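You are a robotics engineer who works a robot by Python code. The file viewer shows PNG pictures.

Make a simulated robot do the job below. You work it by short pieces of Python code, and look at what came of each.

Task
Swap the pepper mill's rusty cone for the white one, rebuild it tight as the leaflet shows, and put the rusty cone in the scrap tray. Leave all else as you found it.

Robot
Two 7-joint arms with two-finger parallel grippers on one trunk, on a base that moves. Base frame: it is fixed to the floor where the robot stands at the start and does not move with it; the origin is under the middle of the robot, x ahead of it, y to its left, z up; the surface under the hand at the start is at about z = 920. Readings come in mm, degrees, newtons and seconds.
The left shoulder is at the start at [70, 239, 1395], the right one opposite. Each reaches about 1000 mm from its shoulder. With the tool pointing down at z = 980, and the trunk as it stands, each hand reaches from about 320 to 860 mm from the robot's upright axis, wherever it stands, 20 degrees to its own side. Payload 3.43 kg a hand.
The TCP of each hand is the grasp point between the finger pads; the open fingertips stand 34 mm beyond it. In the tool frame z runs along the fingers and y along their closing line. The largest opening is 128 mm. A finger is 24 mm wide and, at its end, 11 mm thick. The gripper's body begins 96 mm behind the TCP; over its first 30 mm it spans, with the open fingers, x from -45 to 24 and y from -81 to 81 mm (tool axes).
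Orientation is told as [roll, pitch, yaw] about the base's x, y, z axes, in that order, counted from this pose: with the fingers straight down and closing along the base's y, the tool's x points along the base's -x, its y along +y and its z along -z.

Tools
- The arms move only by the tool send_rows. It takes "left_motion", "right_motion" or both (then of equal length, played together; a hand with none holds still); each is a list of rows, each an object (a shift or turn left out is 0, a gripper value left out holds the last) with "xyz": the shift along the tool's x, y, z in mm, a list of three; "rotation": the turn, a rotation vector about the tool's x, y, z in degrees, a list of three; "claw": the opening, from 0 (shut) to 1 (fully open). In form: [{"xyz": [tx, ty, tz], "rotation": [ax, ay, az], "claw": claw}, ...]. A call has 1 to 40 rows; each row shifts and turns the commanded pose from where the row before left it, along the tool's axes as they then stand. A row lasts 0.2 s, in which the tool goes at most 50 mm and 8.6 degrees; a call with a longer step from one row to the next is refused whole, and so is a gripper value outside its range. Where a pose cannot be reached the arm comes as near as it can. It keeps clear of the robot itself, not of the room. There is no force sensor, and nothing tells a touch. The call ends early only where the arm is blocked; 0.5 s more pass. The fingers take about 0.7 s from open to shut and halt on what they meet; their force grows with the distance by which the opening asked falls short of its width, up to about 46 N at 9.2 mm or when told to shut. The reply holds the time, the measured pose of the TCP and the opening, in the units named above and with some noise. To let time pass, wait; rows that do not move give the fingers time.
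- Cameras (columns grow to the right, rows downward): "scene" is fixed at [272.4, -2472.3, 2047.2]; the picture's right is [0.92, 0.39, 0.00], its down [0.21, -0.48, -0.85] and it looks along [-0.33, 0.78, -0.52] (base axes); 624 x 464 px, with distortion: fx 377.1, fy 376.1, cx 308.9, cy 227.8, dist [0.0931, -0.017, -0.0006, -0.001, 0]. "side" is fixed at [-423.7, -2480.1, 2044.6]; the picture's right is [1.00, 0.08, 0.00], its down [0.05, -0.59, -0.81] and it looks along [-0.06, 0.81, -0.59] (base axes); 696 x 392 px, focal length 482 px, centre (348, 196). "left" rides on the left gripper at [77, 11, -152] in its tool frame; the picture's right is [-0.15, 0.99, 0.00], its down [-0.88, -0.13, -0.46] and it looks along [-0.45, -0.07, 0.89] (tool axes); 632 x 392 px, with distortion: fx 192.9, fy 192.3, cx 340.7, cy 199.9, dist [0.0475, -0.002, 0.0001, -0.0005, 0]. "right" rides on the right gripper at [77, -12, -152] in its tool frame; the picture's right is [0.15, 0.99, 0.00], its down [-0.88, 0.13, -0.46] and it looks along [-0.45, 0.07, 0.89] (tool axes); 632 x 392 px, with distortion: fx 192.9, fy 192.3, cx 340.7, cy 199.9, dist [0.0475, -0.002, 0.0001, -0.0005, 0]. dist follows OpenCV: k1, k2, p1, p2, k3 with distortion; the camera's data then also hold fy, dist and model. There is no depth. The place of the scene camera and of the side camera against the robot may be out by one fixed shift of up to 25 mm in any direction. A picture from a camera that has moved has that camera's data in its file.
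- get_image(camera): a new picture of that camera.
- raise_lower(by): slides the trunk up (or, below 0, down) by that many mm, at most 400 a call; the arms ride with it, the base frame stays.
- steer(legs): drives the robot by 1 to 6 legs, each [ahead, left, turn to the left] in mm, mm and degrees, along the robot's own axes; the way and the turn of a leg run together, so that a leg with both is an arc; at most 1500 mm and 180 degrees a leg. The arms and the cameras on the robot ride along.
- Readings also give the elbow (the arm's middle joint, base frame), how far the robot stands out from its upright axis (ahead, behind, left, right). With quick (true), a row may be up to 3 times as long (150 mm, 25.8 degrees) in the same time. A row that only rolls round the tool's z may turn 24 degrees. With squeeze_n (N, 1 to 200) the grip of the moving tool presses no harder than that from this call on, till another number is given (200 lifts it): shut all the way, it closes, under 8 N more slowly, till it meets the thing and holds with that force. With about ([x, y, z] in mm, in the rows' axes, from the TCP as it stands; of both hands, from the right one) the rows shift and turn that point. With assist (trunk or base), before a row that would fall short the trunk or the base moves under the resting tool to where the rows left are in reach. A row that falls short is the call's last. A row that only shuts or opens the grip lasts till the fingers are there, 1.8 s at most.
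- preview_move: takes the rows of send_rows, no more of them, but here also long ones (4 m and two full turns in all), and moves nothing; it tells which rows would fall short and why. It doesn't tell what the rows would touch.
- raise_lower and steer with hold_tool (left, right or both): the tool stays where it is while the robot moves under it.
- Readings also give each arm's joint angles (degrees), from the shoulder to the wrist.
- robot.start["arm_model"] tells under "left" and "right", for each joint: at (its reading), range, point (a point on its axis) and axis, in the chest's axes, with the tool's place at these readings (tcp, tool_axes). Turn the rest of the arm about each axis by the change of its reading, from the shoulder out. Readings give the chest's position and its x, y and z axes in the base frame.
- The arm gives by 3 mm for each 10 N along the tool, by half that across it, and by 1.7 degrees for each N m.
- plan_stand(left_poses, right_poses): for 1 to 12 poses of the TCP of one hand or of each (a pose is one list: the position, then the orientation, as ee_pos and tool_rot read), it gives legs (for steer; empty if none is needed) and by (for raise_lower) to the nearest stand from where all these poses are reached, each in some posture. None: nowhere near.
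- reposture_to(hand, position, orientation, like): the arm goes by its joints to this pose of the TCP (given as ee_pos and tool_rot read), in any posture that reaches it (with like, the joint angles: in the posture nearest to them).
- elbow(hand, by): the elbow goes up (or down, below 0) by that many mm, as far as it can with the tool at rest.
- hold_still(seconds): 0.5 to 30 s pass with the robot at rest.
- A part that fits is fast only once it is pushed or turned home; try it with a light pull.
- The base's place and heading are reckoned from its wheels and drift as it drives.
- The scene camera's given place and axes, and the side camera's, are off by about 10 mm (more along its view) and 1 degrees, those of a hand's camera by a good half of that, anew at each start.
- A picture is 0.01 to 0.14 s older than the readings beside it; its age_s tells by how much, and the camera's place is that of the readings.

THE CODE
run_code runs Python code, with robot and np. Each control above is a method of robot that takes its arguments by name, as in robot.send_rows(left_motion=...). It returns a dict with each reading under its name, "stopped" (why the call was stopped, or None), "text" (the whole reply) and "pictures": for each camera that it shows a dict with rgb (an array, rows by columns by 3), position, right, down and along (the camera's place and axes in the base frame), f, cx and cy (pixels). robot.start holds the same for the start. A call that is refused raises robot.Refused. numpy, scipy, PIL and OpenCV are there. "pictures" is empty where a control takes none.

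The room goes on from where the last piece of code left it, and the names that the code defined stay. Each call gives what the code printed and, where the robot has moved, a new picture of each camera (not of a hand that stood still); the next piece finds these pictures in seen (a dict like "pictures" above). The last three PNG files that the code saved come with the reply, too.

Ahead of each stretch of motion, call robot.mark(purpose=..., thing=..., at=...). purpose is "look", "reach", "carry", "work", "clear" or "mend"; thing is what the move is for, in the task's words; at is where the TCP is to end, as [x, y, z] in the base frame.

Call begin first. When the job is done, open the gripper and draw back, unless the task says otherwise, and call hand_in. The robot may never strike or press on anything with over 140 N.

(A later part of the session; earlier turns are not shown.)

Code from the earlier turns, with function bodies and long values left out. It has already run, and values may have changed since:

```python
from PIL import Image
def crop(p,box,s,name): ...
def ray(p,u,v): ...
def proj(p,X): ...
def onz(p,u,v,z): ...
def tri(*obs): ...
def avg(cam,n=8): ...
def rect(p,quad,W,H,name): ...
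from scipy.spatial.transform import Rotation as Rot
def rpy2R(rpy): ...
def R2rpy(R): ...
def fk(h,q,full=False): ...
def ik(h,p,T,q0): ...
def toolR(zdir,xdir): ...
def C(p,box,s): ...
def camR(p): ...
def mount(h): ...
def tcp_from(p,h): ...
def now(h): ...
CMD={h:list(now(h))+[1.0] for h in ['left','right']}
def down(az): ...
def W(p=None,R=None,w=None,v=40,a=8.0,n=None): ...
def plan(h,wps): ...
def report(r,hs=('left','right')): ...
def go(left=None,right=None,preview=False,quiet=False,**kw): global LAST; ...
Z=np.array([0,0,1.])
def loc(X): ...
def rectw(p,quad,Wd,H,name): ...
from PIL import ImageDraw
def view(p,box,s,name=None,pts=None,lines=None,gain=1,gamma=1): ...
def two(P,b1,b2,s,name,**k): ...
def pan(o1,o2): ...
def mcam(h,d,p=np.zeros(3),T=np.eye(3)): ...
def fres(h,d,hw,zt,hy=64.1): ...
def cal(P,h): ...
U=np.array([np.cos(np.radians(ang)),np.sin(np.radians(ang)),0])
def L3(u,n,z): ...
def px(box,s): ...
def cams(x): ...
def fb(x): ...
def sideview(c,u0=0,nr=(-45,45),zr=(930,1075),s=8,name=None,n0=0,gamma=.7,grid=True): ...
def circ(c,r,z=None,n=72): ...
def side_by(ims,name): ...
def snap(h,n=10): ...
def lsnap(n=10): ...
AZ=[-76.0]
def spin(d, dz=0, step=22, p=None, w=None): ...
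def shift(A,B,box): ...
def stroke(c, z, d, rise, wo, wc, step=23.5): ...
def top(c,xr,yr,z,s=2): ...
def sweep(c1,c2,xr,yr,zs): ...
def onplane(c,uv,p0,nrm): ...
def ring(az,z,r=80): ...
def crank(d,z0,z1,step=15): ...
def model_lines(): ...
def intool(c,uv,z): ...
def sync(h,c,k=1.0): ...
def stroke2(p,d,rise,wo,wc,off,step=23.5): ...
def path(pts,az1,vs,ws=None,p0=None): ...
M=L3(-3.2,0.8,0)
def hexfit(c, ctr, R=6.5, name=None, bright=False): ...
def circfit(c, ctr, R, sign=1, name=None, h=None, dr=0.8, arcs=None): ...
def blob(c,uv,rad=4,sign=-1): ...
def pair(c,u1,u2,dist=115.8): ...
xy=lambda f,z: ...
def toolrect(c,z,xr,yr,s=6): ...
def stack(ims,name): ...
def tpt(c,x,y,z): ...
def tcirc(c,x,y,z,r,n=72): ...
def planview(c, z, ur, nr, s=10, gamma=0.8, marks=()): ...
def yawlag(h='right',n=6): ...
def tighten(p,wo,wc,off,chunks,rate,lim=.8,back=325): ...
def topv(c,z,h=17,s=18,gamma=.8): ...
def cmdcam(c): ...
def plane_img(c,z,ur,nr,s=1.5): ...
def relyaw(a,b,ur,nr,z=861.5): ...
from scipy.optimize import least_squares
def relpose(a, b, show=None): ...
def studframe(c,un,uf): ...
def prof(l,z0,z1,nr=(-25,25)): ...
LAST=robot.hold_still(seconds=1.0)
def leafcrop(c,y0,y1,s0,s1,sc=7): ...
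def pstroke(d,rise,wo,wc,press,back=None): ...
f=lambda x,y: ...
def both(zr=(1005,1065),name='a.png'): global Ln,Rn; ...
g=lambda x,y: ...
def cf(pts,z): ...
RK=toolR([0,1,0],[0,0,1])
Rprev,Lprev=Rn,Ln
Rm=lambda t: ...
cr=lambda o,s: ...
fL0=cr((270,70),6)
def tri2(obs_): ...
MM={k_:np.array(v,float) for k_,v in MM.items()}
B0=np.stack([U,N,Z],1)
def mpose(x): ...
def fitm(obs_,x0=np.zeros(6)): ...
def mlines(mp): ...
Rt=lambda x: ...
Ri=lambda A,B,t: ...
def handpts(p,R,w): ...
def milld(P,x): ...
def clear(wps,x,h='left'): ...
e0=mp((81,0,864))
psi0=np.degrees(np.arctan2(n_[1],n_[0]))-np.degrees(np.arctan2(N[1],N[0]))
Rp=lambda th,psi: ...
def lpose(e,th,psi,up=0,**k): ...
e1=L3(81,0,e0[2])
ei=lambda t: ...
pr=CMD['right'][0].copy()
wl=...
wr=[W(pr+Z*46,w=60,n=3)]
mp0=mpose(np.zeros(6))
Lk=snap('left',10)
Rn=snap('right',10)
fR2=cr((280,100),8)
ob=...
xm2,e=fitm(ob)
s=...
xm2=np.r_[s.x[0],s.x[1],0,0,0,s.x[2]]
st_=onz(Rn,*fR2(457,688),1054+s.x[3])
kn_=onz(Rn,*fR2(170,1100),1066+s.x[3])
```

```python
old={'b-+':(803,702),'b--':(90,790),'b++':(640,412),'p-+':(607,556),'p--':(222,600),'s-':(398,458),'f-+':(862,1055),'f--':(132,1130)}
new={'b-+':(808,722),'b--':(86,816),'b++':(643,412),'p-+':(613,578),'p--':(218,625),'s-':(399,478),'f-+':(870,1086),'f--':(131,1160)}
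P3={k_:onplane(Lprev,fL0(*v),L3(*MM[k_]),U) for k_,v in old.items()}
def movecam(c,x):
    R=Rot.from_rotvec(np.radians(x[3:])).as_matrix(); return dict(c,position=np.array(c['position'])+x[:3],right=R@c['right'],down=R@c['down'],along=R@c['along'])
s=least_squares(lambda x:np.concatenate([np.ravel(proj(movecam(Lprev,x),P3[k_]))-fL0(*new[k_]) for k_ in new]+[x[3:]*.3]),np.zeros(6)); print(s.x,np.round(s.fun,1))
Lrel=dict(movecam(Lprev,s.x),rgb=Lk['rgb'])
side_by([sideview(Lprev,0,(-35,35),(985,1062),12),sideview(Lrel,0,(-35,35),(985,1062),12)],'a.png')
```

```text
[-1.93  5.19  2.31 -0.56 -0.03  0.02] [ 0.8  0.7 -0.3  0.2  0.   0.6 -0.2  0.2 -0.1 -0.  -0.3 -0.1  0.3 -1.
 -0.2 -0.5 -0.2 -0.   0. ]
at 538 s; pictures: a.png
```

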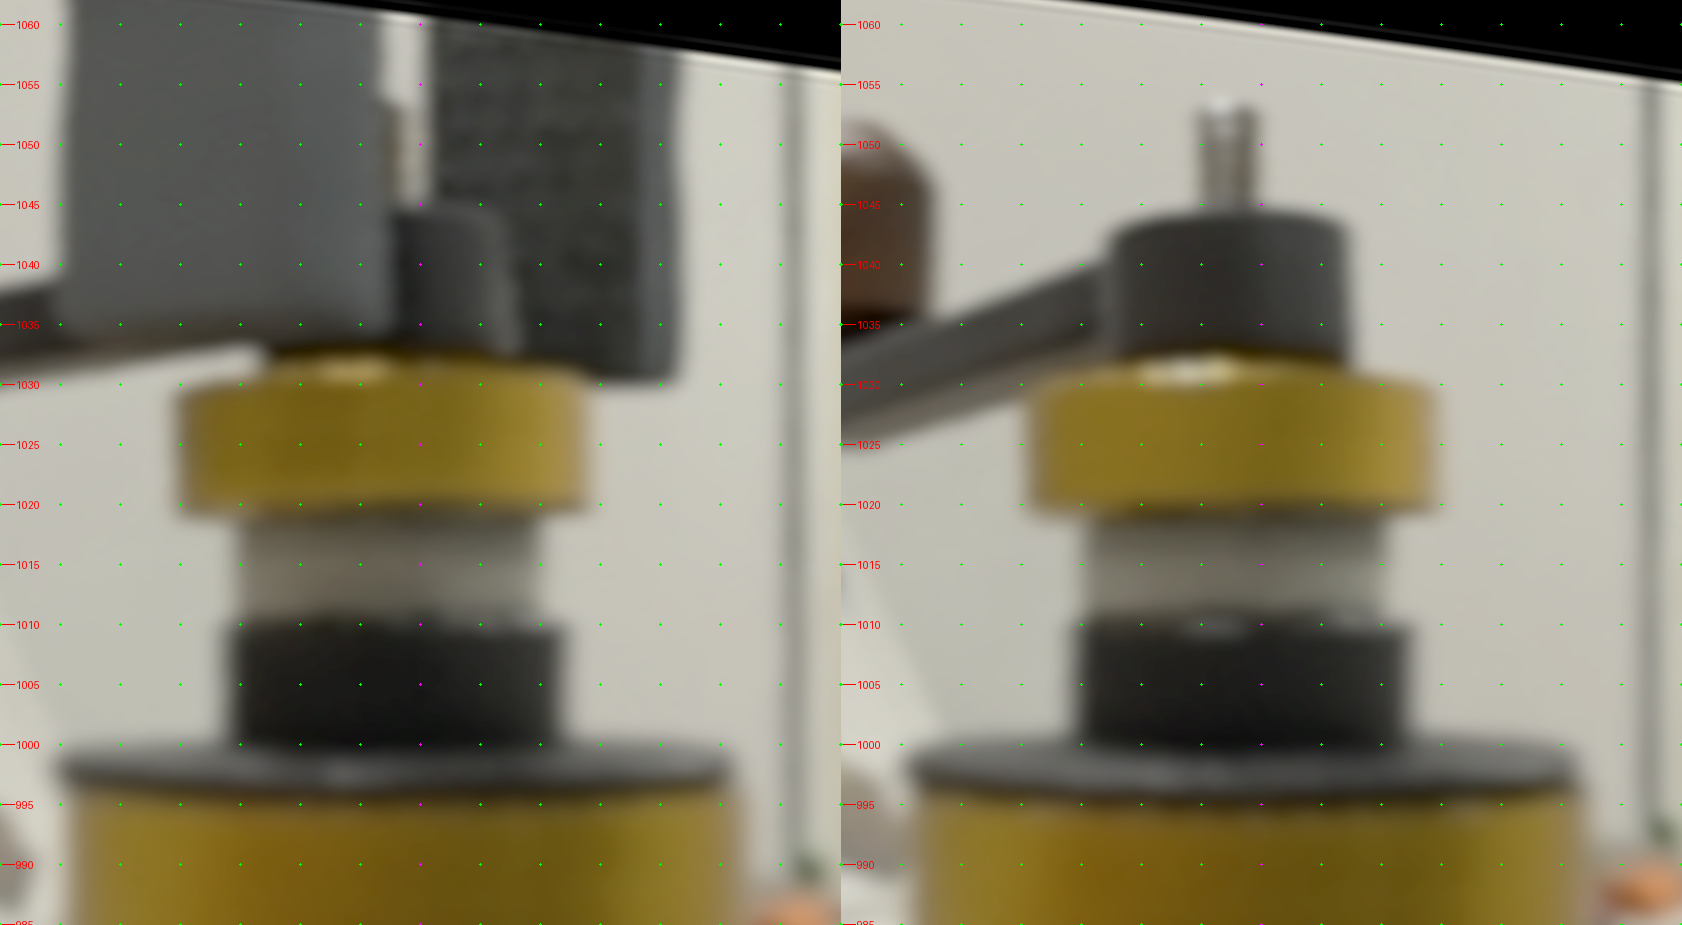

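```python
M_old=M.copy(); M=M_old+np.array([-.3,-4.0,0]); x00=np.zeros(6); mp0=mpose(x00)
K=np.array([-1118.3,-1512.2,0])
p0=CMD['left'][0].copy(); R0=CMD['left'][1].copy(); print(loc(p0))
wl=[W(w=128),W(p0-U*18+Z*30,v=20),W(p0-U*36+Z*105,R=Ri(R0,RK,.15),v=40),W([K[0]+45,-1630,1054],R=Ri(R0,RK,.7),w=80,v=35),W([K[0],K[1]-62,1057],R=RK,w=46,v=28)]
print(clear(wl+[W([K[0],K[1]-8,1057])],x00))
go(left=wl+[W([K[0],K[1]-8,1057])],preview=True)
```

```text
[-67.01   1.7  919.76]
[np.float64(-11.6), np.float64(12.2), np.float64(12.8), np.float64(7.3), np.float64(-12.1), np.float64(-2.1)]
13 every row is in reach
at 538 s; pictures: scene, side
```

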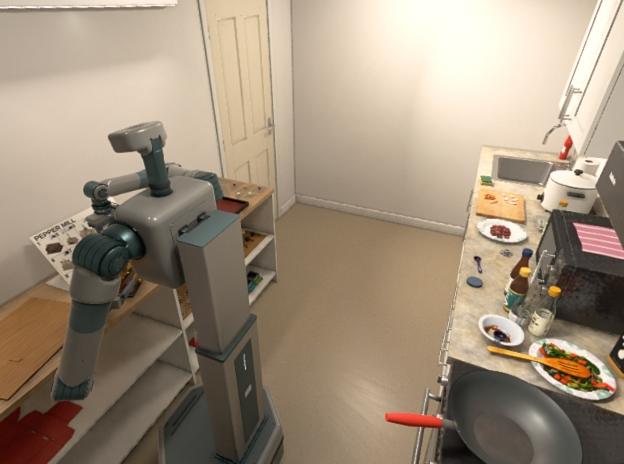

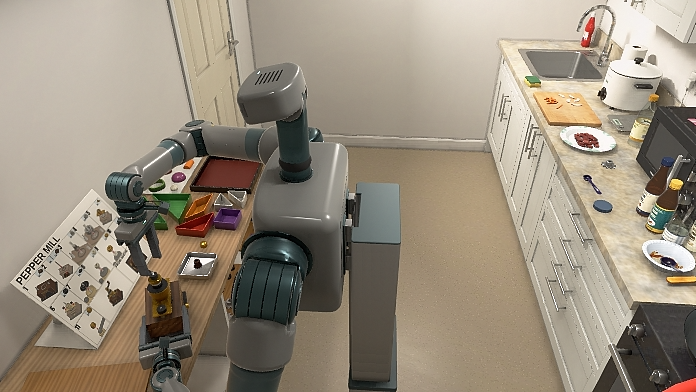

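```python
def milld(P,x):
    R=Rt(x)@B0; q=(P-(M+Z*864+x[:3]))@R+[0,0,864]; d=[]
    for a,b,z0,z1 in [(75,50,872,932),(81,58,864,872),(72,25,932,968),(10,72,880,905)]:
        e=np.stack([abs(q[:,0])-a,abs(q[:,1])-b,np.maximum(z0-q[:,2],q[:,2]-z1)],1); d.append(np.linalg.norm(np.maximum(e,0),axis=1)+np.minimum(e.max(1),0))
    for r_,z1 in [(30,1000),(21,1031),(15,1045),(7,1055)]:
        e=np.stack([np.hypot(q[:,0],q[:,1])-r_,np.maximum(950-q[:,2],q[:,2]-z1)],1); d.append(np.linalg.norm(np.maximum(e,0),axis=1)+np.minimum(e.max(1),0))
    return np.min(d)
wl=[W(w=128),W(p0-U*18+Z*30,v=20),W(p0-U*38+Z*108,R=Ri(R0,RK,.15),v=42),W([K[0]+22,-1636,1056],R=Ri(R0,RK,.75),w=64,v=36),W([K[0],K[1]-84,1057],R=RK,w=46,v=28),W([K[0],K[1]-58,1057],v=28)]
print(clear(wl+[W([K[0],K[1]-8,1057])],x00))
go(left=wl+[W([K[0],K[1]-8,1057])],preview=True)
```

```text
[np.float64(-11.6), np.float64(12.2), np.float64(12.8), np.float64(23.5), np.float64(19.7), np.float64(16.8), np.float64(12.9)]
13 every row is in reach
at 538 s; pictures: scene, side
```

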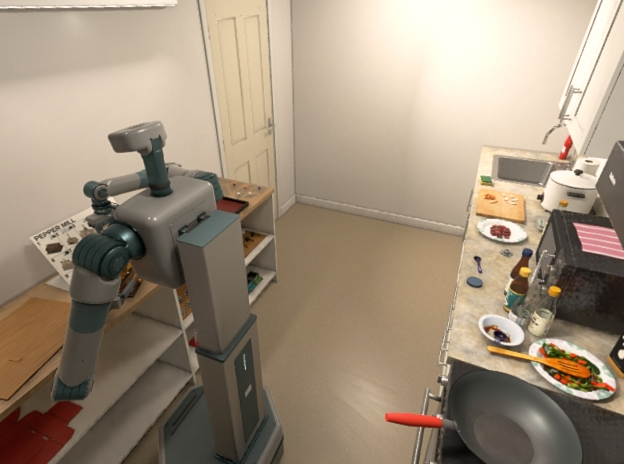

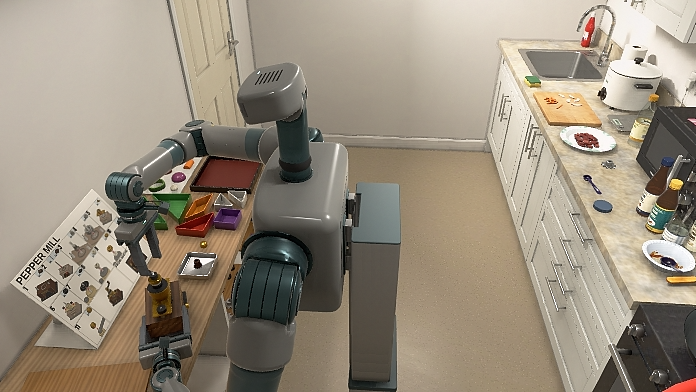

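```python
robot.mark(purpose="reach",thing="crank knob",at=[K[0],K[1]-8,1057])
go(left=wl)
Lk=snap('left',8); Rn=snap('right',8)
view(Lk,(280,120,440,250),8,'a.png',gamma=.8,pts=[tpt(Lk,0,0,58),tpt(Lk,10,0,58),tpt(Lk,-10,0,58)])
view(Rn,(270,100,430,270),7,'b.png',gamma=.8,lines=mlines(mp0))
```

```text
t 542.1 stopped None {"left joints allow a turn about the tool's z of": [270.0, -100.0]} 
left cam-tcp [-1118.45 -1571.2   1054.36] read [-1118.7, -1570.8, 1054.2] err [-0.15 -1.   -2.64] rot [-0.03  0.17  0.27] w 46.2 q [34.1, 17.3, -48.9, 81.5, 122.8, -49.2, 94.3]
at 542 s; pictures: scene, left, side, a.png, b.png
```

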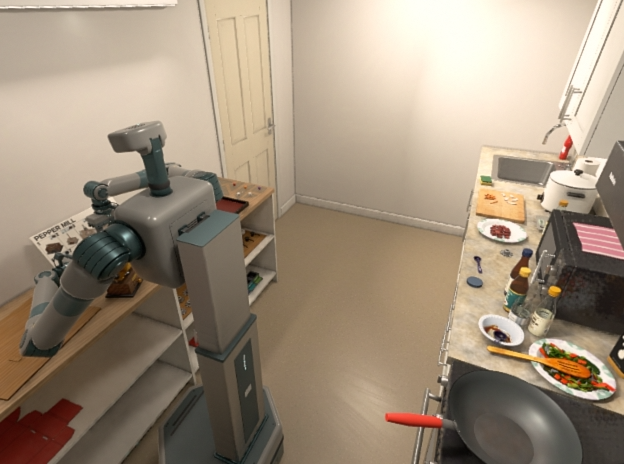

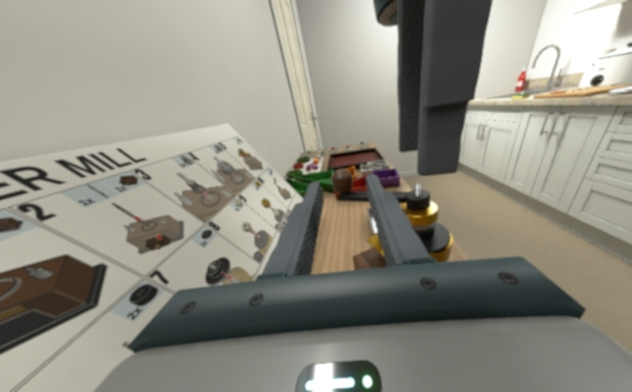

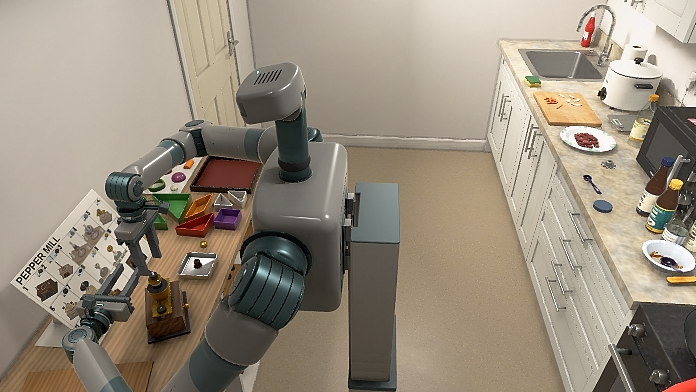

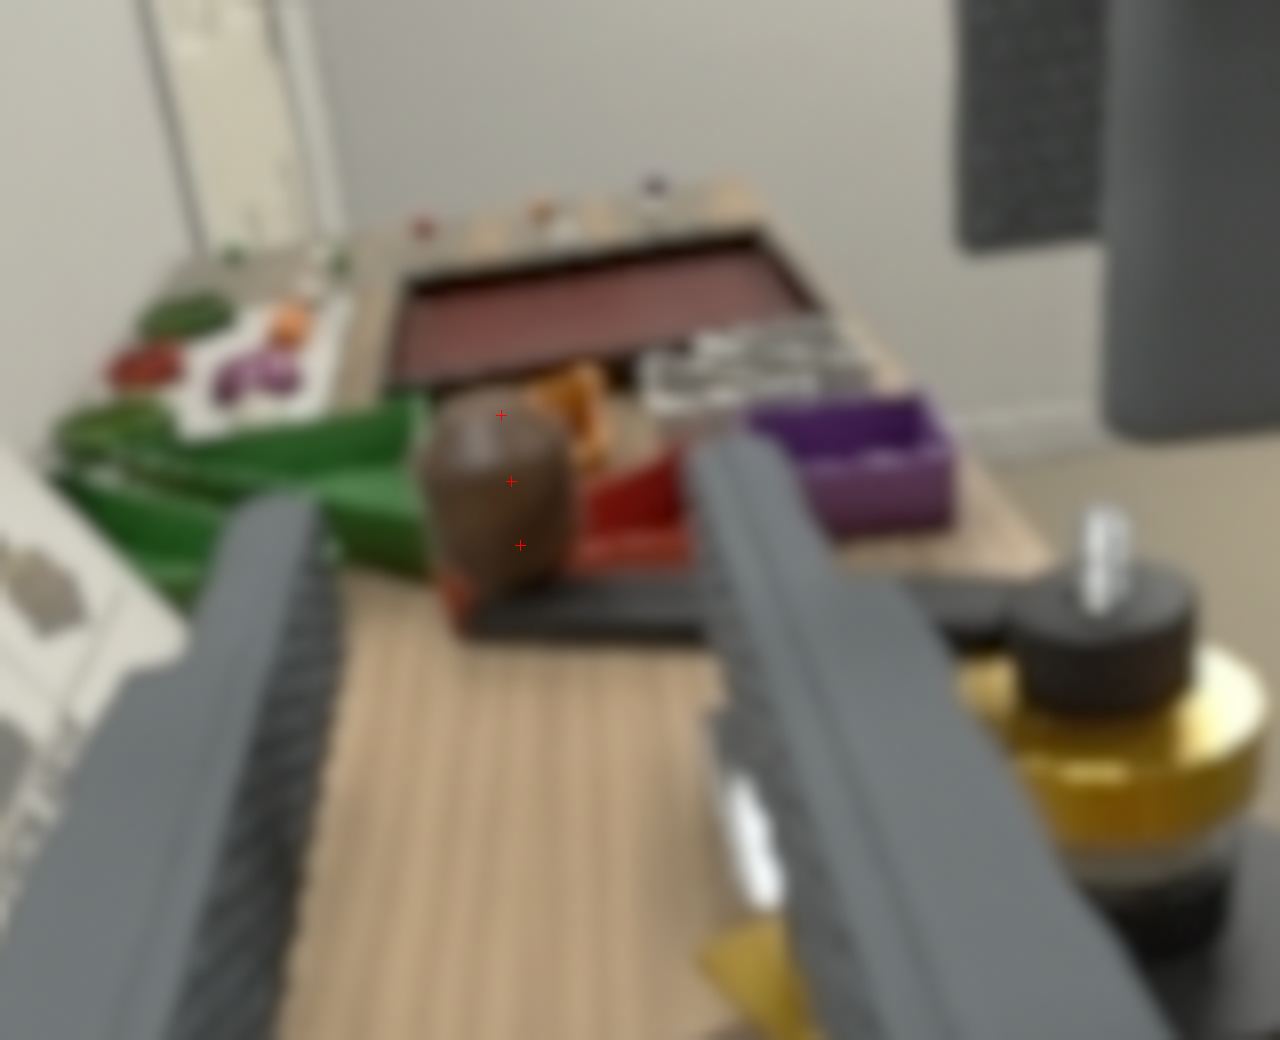

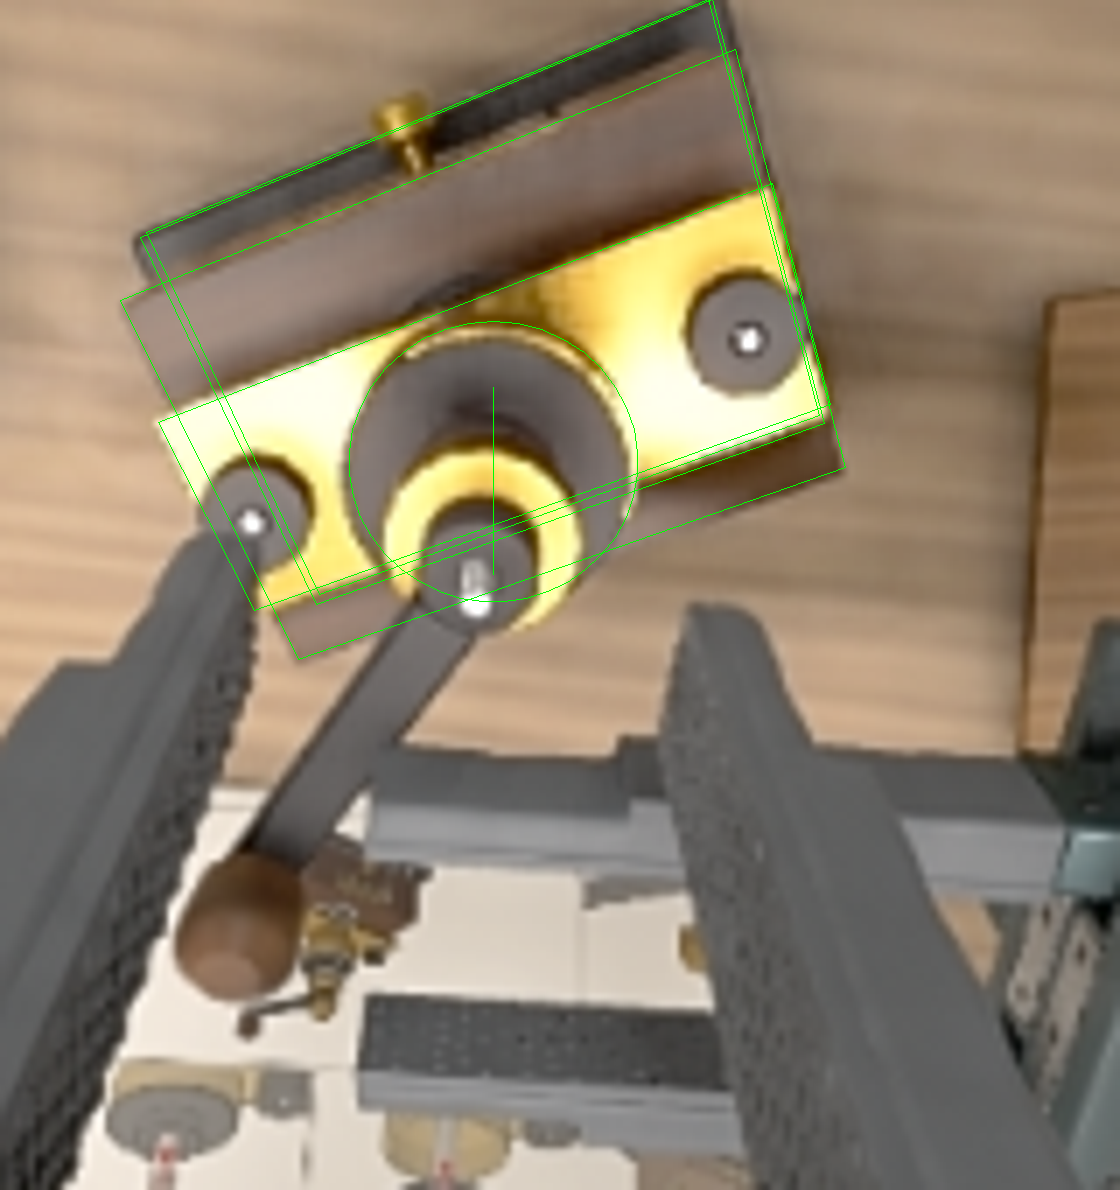

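```python
fl_=cr((280,120),8); fr_=cr((270,100),7)
kt,e=tri2([(Lk,fl_(487,412)),(Rn,fr_(232,965))]); print(kt,e, Lk['T'].T@(kt-Lk['tcp']))
st_,e=tri2([(Lk,fl_(1108,518)),(Rn,fr_(476,603))]); print(st_,e,loc(st_))
print(np.linalg.norm((kt-st_)[:2]),np.degrees(np.arctan2(*(kt-st_)[1::-1])))
print('knob mid',intool(Lk,fl_(497,465),59),'arm top',intool(Lk,fl_(690,600),44))
print('lid centre', loc(circfit(Rn,L3(0,0,998.5),28,sign=1)[0]))
```

```text
[-1120.52 -1513.61  1065.1 ] 0.25632469574230754 [10.84 -1.71 57.39]
[-1049.5  -1552.63  1055.41] 0.49169197168498613 [   3.69   -2.73 1055.41]
81.0405559124755 151.2144903185479
knob mid [ 2.46 -1.7  59.  ] arm top [-15.41  22.75  44.  ]
lid centre [  0.36   2.49 998.5 ]
at 542 s; pictures: none, as the robot has not moved
```

```python
pK=np.array([-1119.9,-1520.8,1060.0]); pK2=pK+[-6.2,-34.3,5]
go(left=[W(pK,v=18),W(w=8),W()],quiet=True); print(LAST['left_gripper_width'],LAST['stopped'],LAST['left_ee_pos'])
gA=L3(2.9,-.1,0)
robot.mark(purpose="work",thing="crank knob",at=list(pK2))
go(left=[W(pK2,v=8),W()],right=path([gA+Z*1112],22,[1.1],[46]))
Lk=snap('left',8); Rn=snap('right',8)
view(Lk,(290,130,490,270),7,'a.png',gamma=.8)
view(Rn,(270,100,430,270),7,'b.png',gamma=.8)
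```

```text
22.1 None [-1120.6, -1520.9, 1057.6]
t 545.6 stopped None {"left joints allow a turn about the tool's z of": [270.0, -100.0], "right joints allow a turn about the tool's z of": [110.0, -230.0]} 
left cam-tcp [-1126.26 -1553.92  1064.27] read [-1124.9, -1552.3, 1064.1] err [-0.16  1.18 -0.73] rot [0.29 0.03 0.5 ] w 22.0 q [35.1, 15.4, -49.0, 80.6, 121.5, -48.4, 95.6]
right cam-tcp [-1044.41 -1551.44  1109.25] read [-1046.6, -1550.7, 1108.7] err [ 2.37  0.78 -2.75] rot [-0.03  0.11 -0.04] w 46.0 q [76.4, 33.6, -80.9, 118.3, 80.3, -96.6, 62.4]
at 546 s; pictures: scene, right, left, side, a.png, b.png
```

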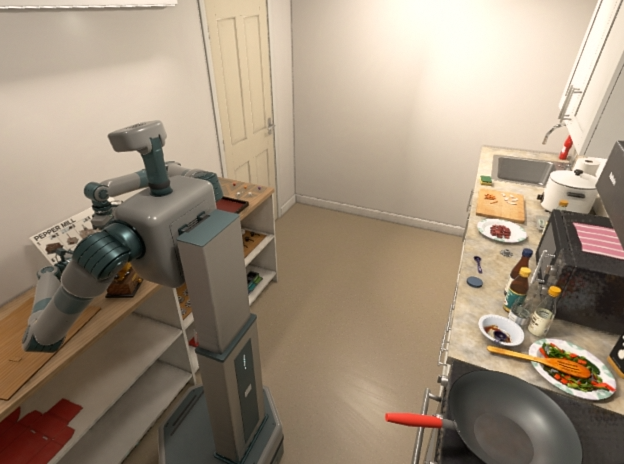

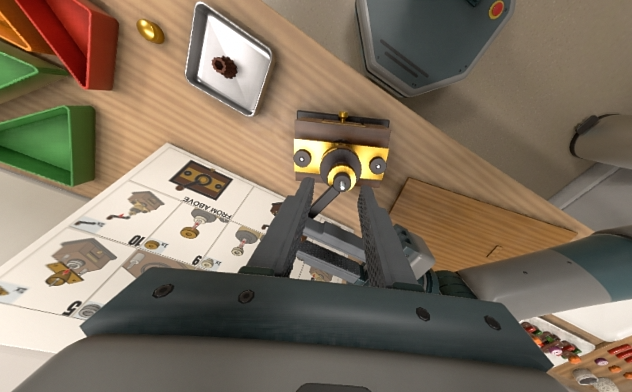

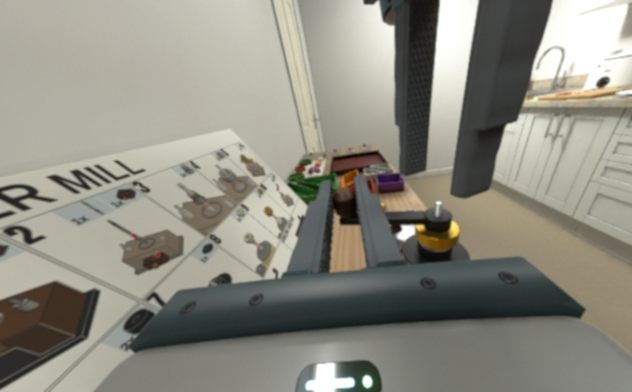

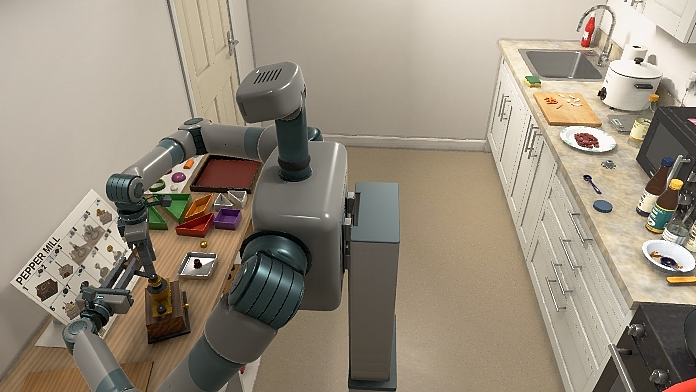

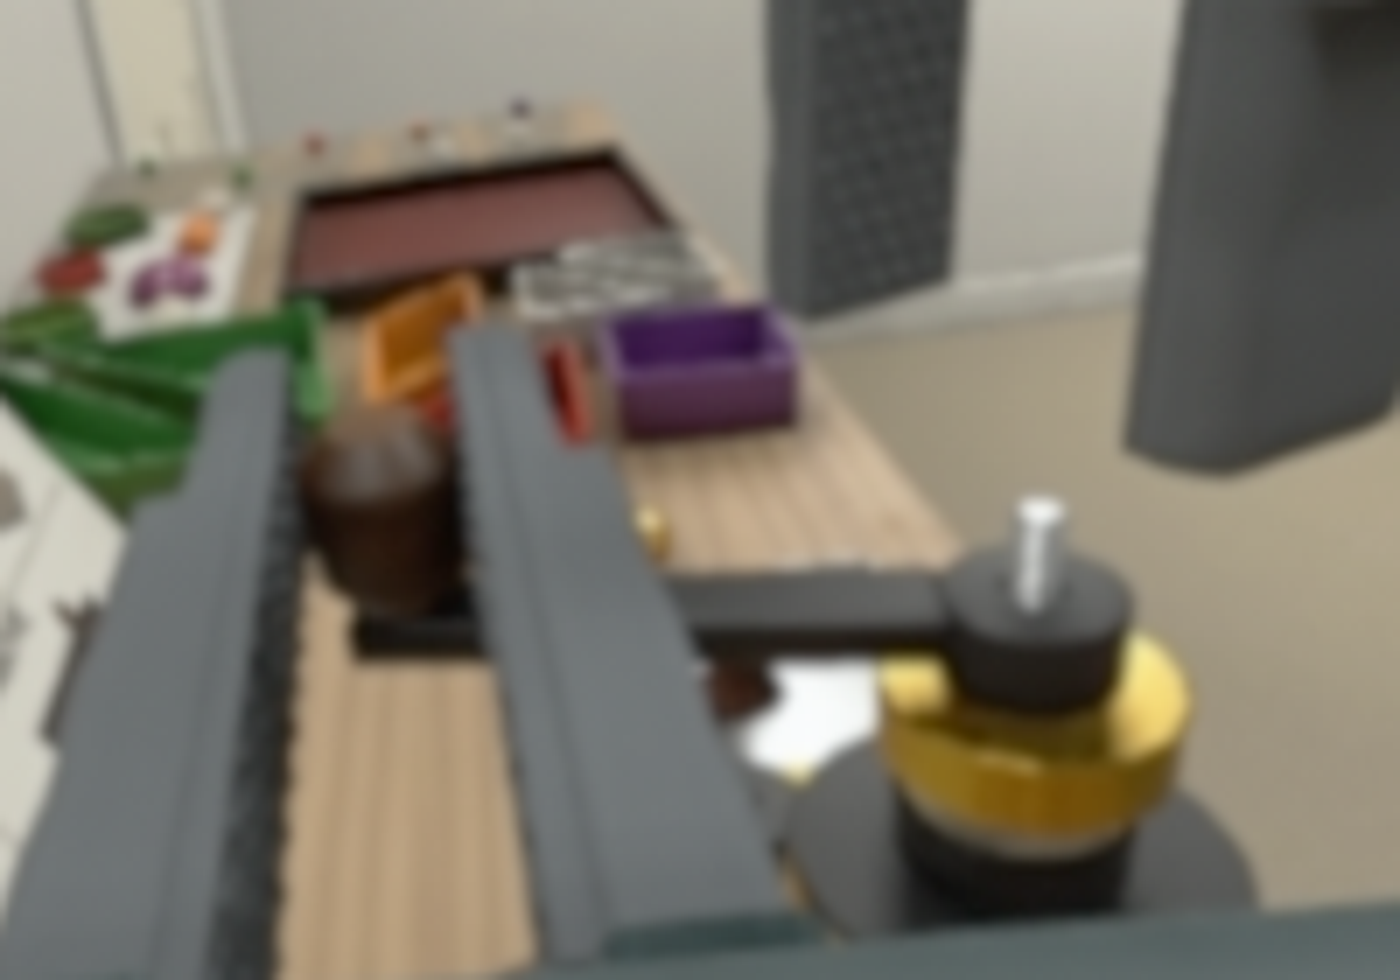

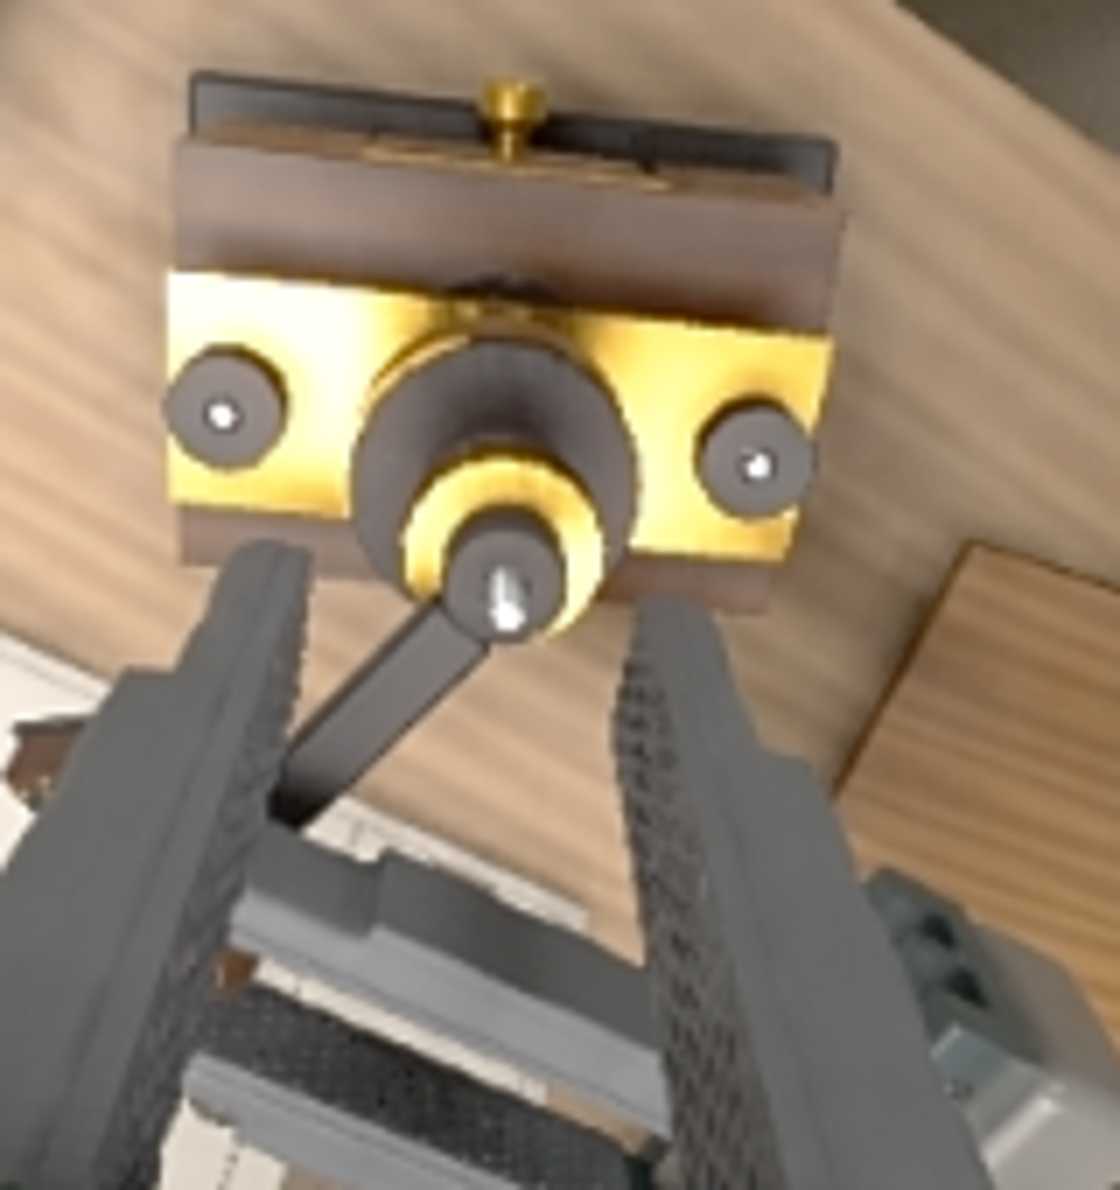

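```python
fl_=cr((290,130),7); fr_=cr((270,100),7)
st_,e=tri2([(Lk,fl_(1043,510)),(Rn,fr_(508,615))]); print('stud',st_,e,loc(st_),Rn['T'].T@(st_-Rn['tcp']))
kt=onplane(Lk,fl_(372,435),tpt(Lk,0,0,8),Lk['T'][:,2]); print('knob top',kt)
a_=onz(Rn,*fr_(285,800),1040); b_=onz(Rn,*fr_(465,625),1040); print('arm az',np.degrees(np.arctan2(*(a_-b_)[1::-1])))
for nm,z,r_ in (('nut',1030.5,17.3),('lid',998.5,28),('hub',1043.5,10.3)):
    c_=circfit(Rn,np.r_[st_[:2],z] if nm!='lid' else L3(0,0,z),r_,sign=0); print(nm,loc(c_[0]),c_[1:],Rn['T'].T@(c_[0]-Rn['tcp']))
ob=[(Rn,k_,fr_(*p_)) for k_,p_ in {'b++':(178,140),'b-+':(846,212),'b--':(765,612),'b+-':(182,565),'p++':(168,271),'p-+':(833,340),'p--':(785,560),'s-':(758,465),'s+':(221,413),'f++':(192,73),'f-+':(835,145)}.items()]
print(fitm(ob))
# view of the crank on the plane through the shaft, facing the left camera
def xview(c,y0,xr,zr,s=10,gamma=.7):
    o=rectw(c,[np.array(v,float) for v in [(xr[0],y0,zr[1]),(xr[1],y0,zr[1]),(xr[1],y0,zr[0]),(xr[0],y0,zr[0])]],int((xr[1]-xr[0])*s)+1,int((zr[1]-zr[0])*s)+1,None)
    im=Image.fromarray((255*(o/255.)**gamma).astype(np.uint8)); d=ImageDraw.Draw(im)
    for z in range(int(zr[0]),int(zr[1])+1,5):
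        y=(zr[1]-z)*s; d.text((2,y-5),str(z),fill=(255,0,0))
        for x in range(int(xr[0]),int(xr[1])+1,5):
            X=(x-xr[0])*s; d.ellipse([X-1,y-1,X+1,y+1],fill=(0,255,0) if x%25 else (255,0,255))
    return im
xview(Lk,st_[1],(-1140,-1015),(1000,1085),12).save('a.png')
```

```text
stud [-1046.84 -1557.79  1056.99] 0.7767684663206182 [  -2.11   -2.53 1056.99] [-3.65  5.75 51.99]
knob top [-1125.77 -1545.15  1072.21]
arm az 167.09820445870562
nut [  -2.53   -1.82 1030.5 ] (np.float64(17.354101532997586), np.float64(0.8905310679743986)) [-2.85  6.14 78.48]
lid [ -0.17  -1.46 998.5 ] (np.float64(28.933208815028152), np.float64(0.7925666206246614)) [ -2.57   3.77 110.48]
hub [  -2.36   -3.3  1043.5 ] (np.float64(10.76547216770668), np.float64(0.810198036378083)) [-4.37  6.05 65.48]
(array([ 1.48, -0.06,  1.31, -0.1 , -0.18,  0.21]), array([-0.6, -0.5,  0.5, -0.8, -0.2,  0.1,  0.1, -0.6, -0.3,  0.2,  0. ,
        0.7,  0.5, -0.1, -0.2,  0.3,  0.3,  0.2,  0.7,  0.5, -0.9,  0.1]))
at 546 s; pictures: a.png
```

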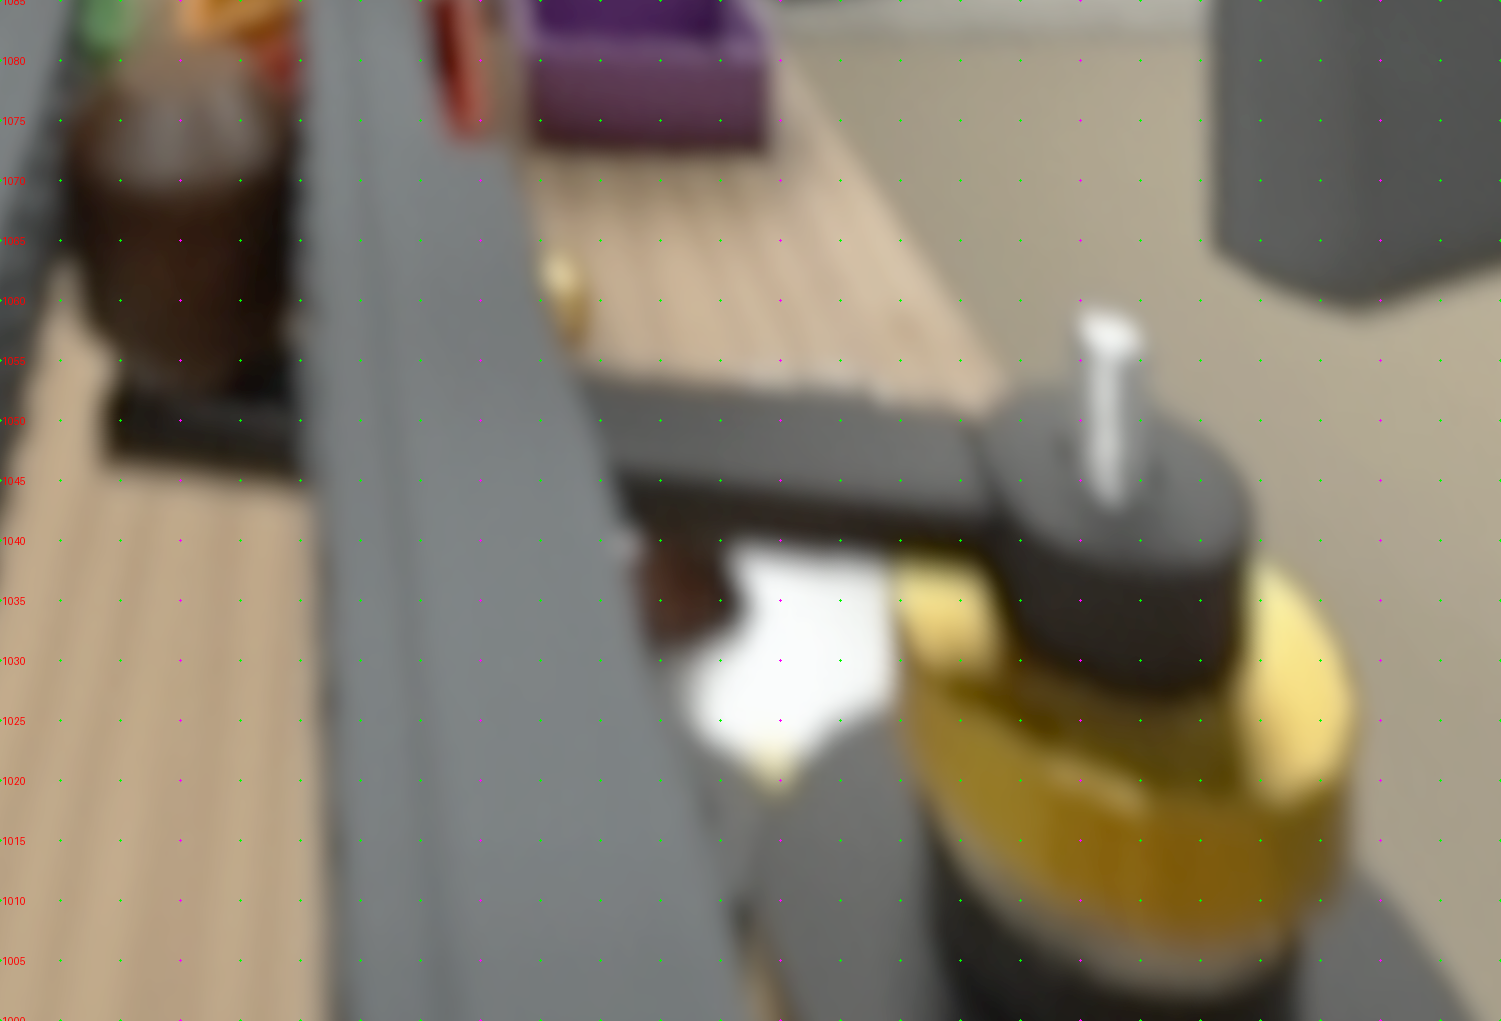

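```python
gA=gA+np.array([-.3,-3.6,0])
robot.mark(purpose="reach",thing="adjusting nut",at=list(gA+Z*1050))
go(right=path([gA+Z*1095,gA+Z*1074],15,[17,11],[48,48]))
Lk=snap('left',8); Rn=snap('right',8)
def nutpos(z=1030.5):
    c_=circfit(Rn,np.r_[Rn['tcp'][:2],z]+Rn['T'][:,1]*1,17.3,sign=0); print('nut',loc(c_[0]),c_[1:],Rn['T'].T@(c_[0]-Rn['tcp'])); return c_[0]
c_=nutpos()
side_by([view(Lk,(380,150,490,270),7,gamma=.8),view(Rn,(296,146,376,236),10,gamma=.8,lines=[circ(c_,17.3)] if False else None)],'a.png')
```

```text
t 547.6 stopped None {"right joints allow a turn about the tool's z of": [110.0, -240.0]} 
right cam-tcp [-1046.94 -1556.32  1069.9 ] read [-1047.1, -1556.0, 1068.2] err [ 0.14 -0.5  -4.1 ] rot [-0.12 -0.21 -0.18] w 48.3 q [72.6, 32.9, -82.2, 116.6, 76.1, -94.7, 68.5]
nut [  -1.24   -3.66 1030.5 ] (np.float64(17.41568387743659), np.float64(0.893150166223327)) [-1.63  0.86 38.55]
at 548 s; pictures: scene, right, left, side, a.png
```

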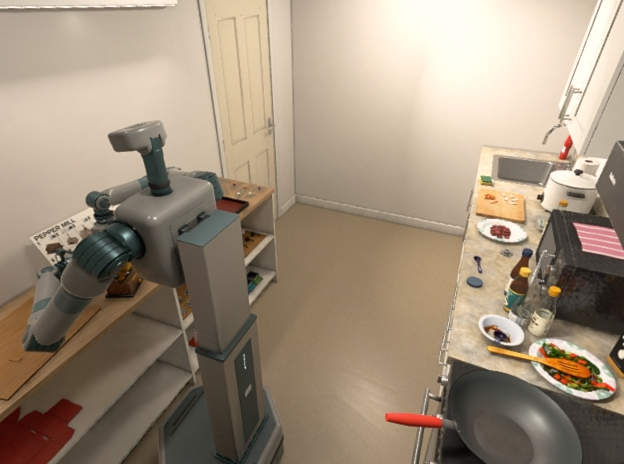

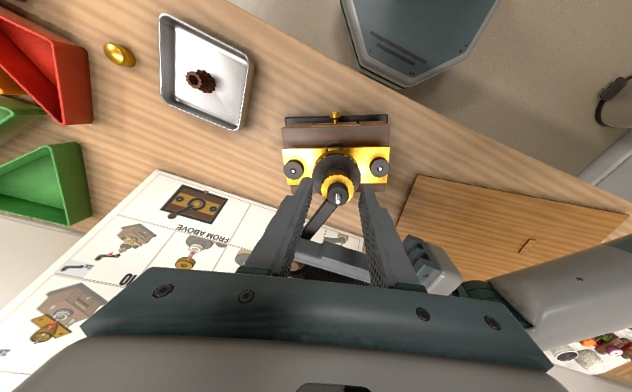

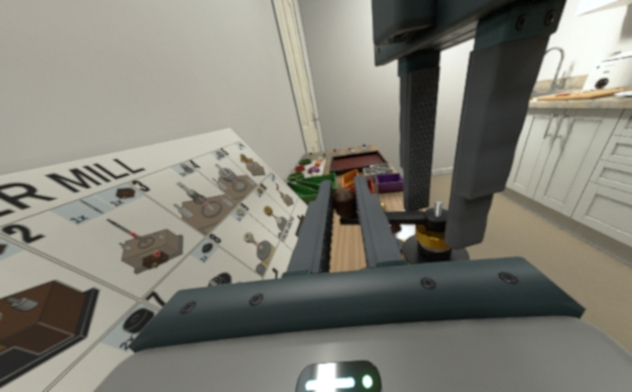

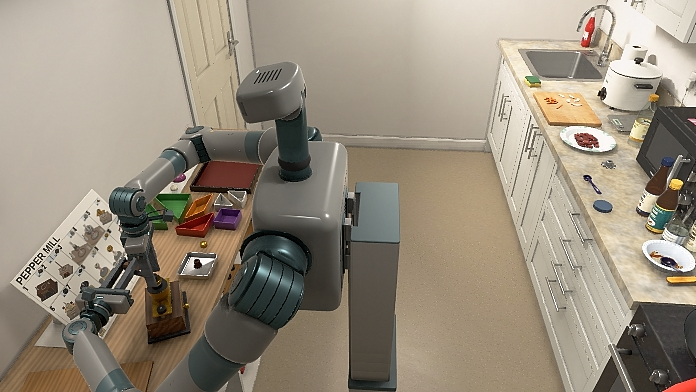

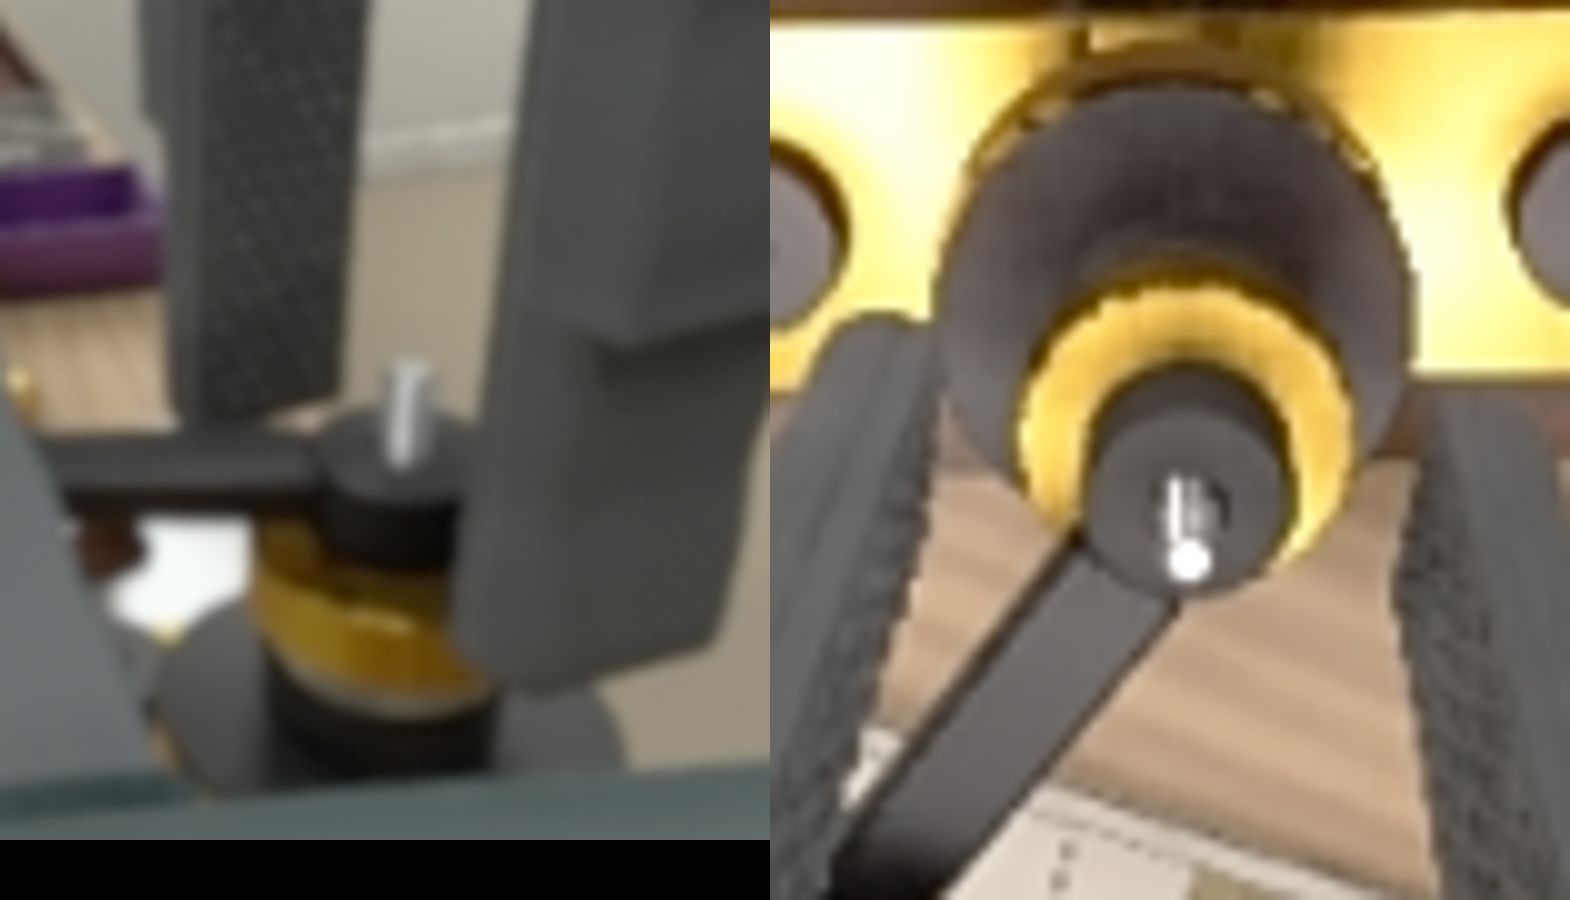

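```python
pA=gA+Z*1052+Rn['T'][:,0]*-.6
go(right=[W(pA,v=11),W(w=18),W()],quiet=True)
print('w',LAST['right_gripper_width'],'lag',yawlag(),LAST['right_ee_pos'],'left',LAST['left_ee_pos'])
Ra0=snap('right',8); La0=snap('left',8)
robot.mark(purpose="work",thing="adjusting nut",at=list(pA))
for d in (25,25):
    go(right=spin(-d,step=8.4),quiet=True)
    lag=yawlag(); print(AZ,'lag',lag,'w',LAST['right_gripper_width'],LAST['right_ee_pos'],'left',LAST['left_ee_pos'],LAST['left_gripper_width'],LAST['stopped'])
    if lag>.8: break
Lk=snap('left',8); Rn=snap('right',8)
side_by([view(Ra0,(296,156,376,256),9,gamma=.8),view(Rn,(296,156,376,256),9,gamma=.8)],'a.png')
side_by([view(La0,(370,170,490,270),7,gamma=.8),view(Lk,(370,170,490,270),7,gamma=.8)],'b.png')
```

```text
w 32.6 lag -0.11 [-1046.9, -1556.3, 1049.5] left [-1125.0, -1554.8, 1063.3]
[-10] lag 0.21 w 32.6 [-1046.8, -1556.0, 1049.4] left [-1125.0, -1554.6, 1063.4] 22.0 None
[-35] lag -0.22 w 32.6 [-1047.6, -1554.9, 1049.9] left [-1125.3, -1554.6, 1063.3] 22.0 None
at 552 s; pictures: scene, right, left, side, a.png, b.png
```

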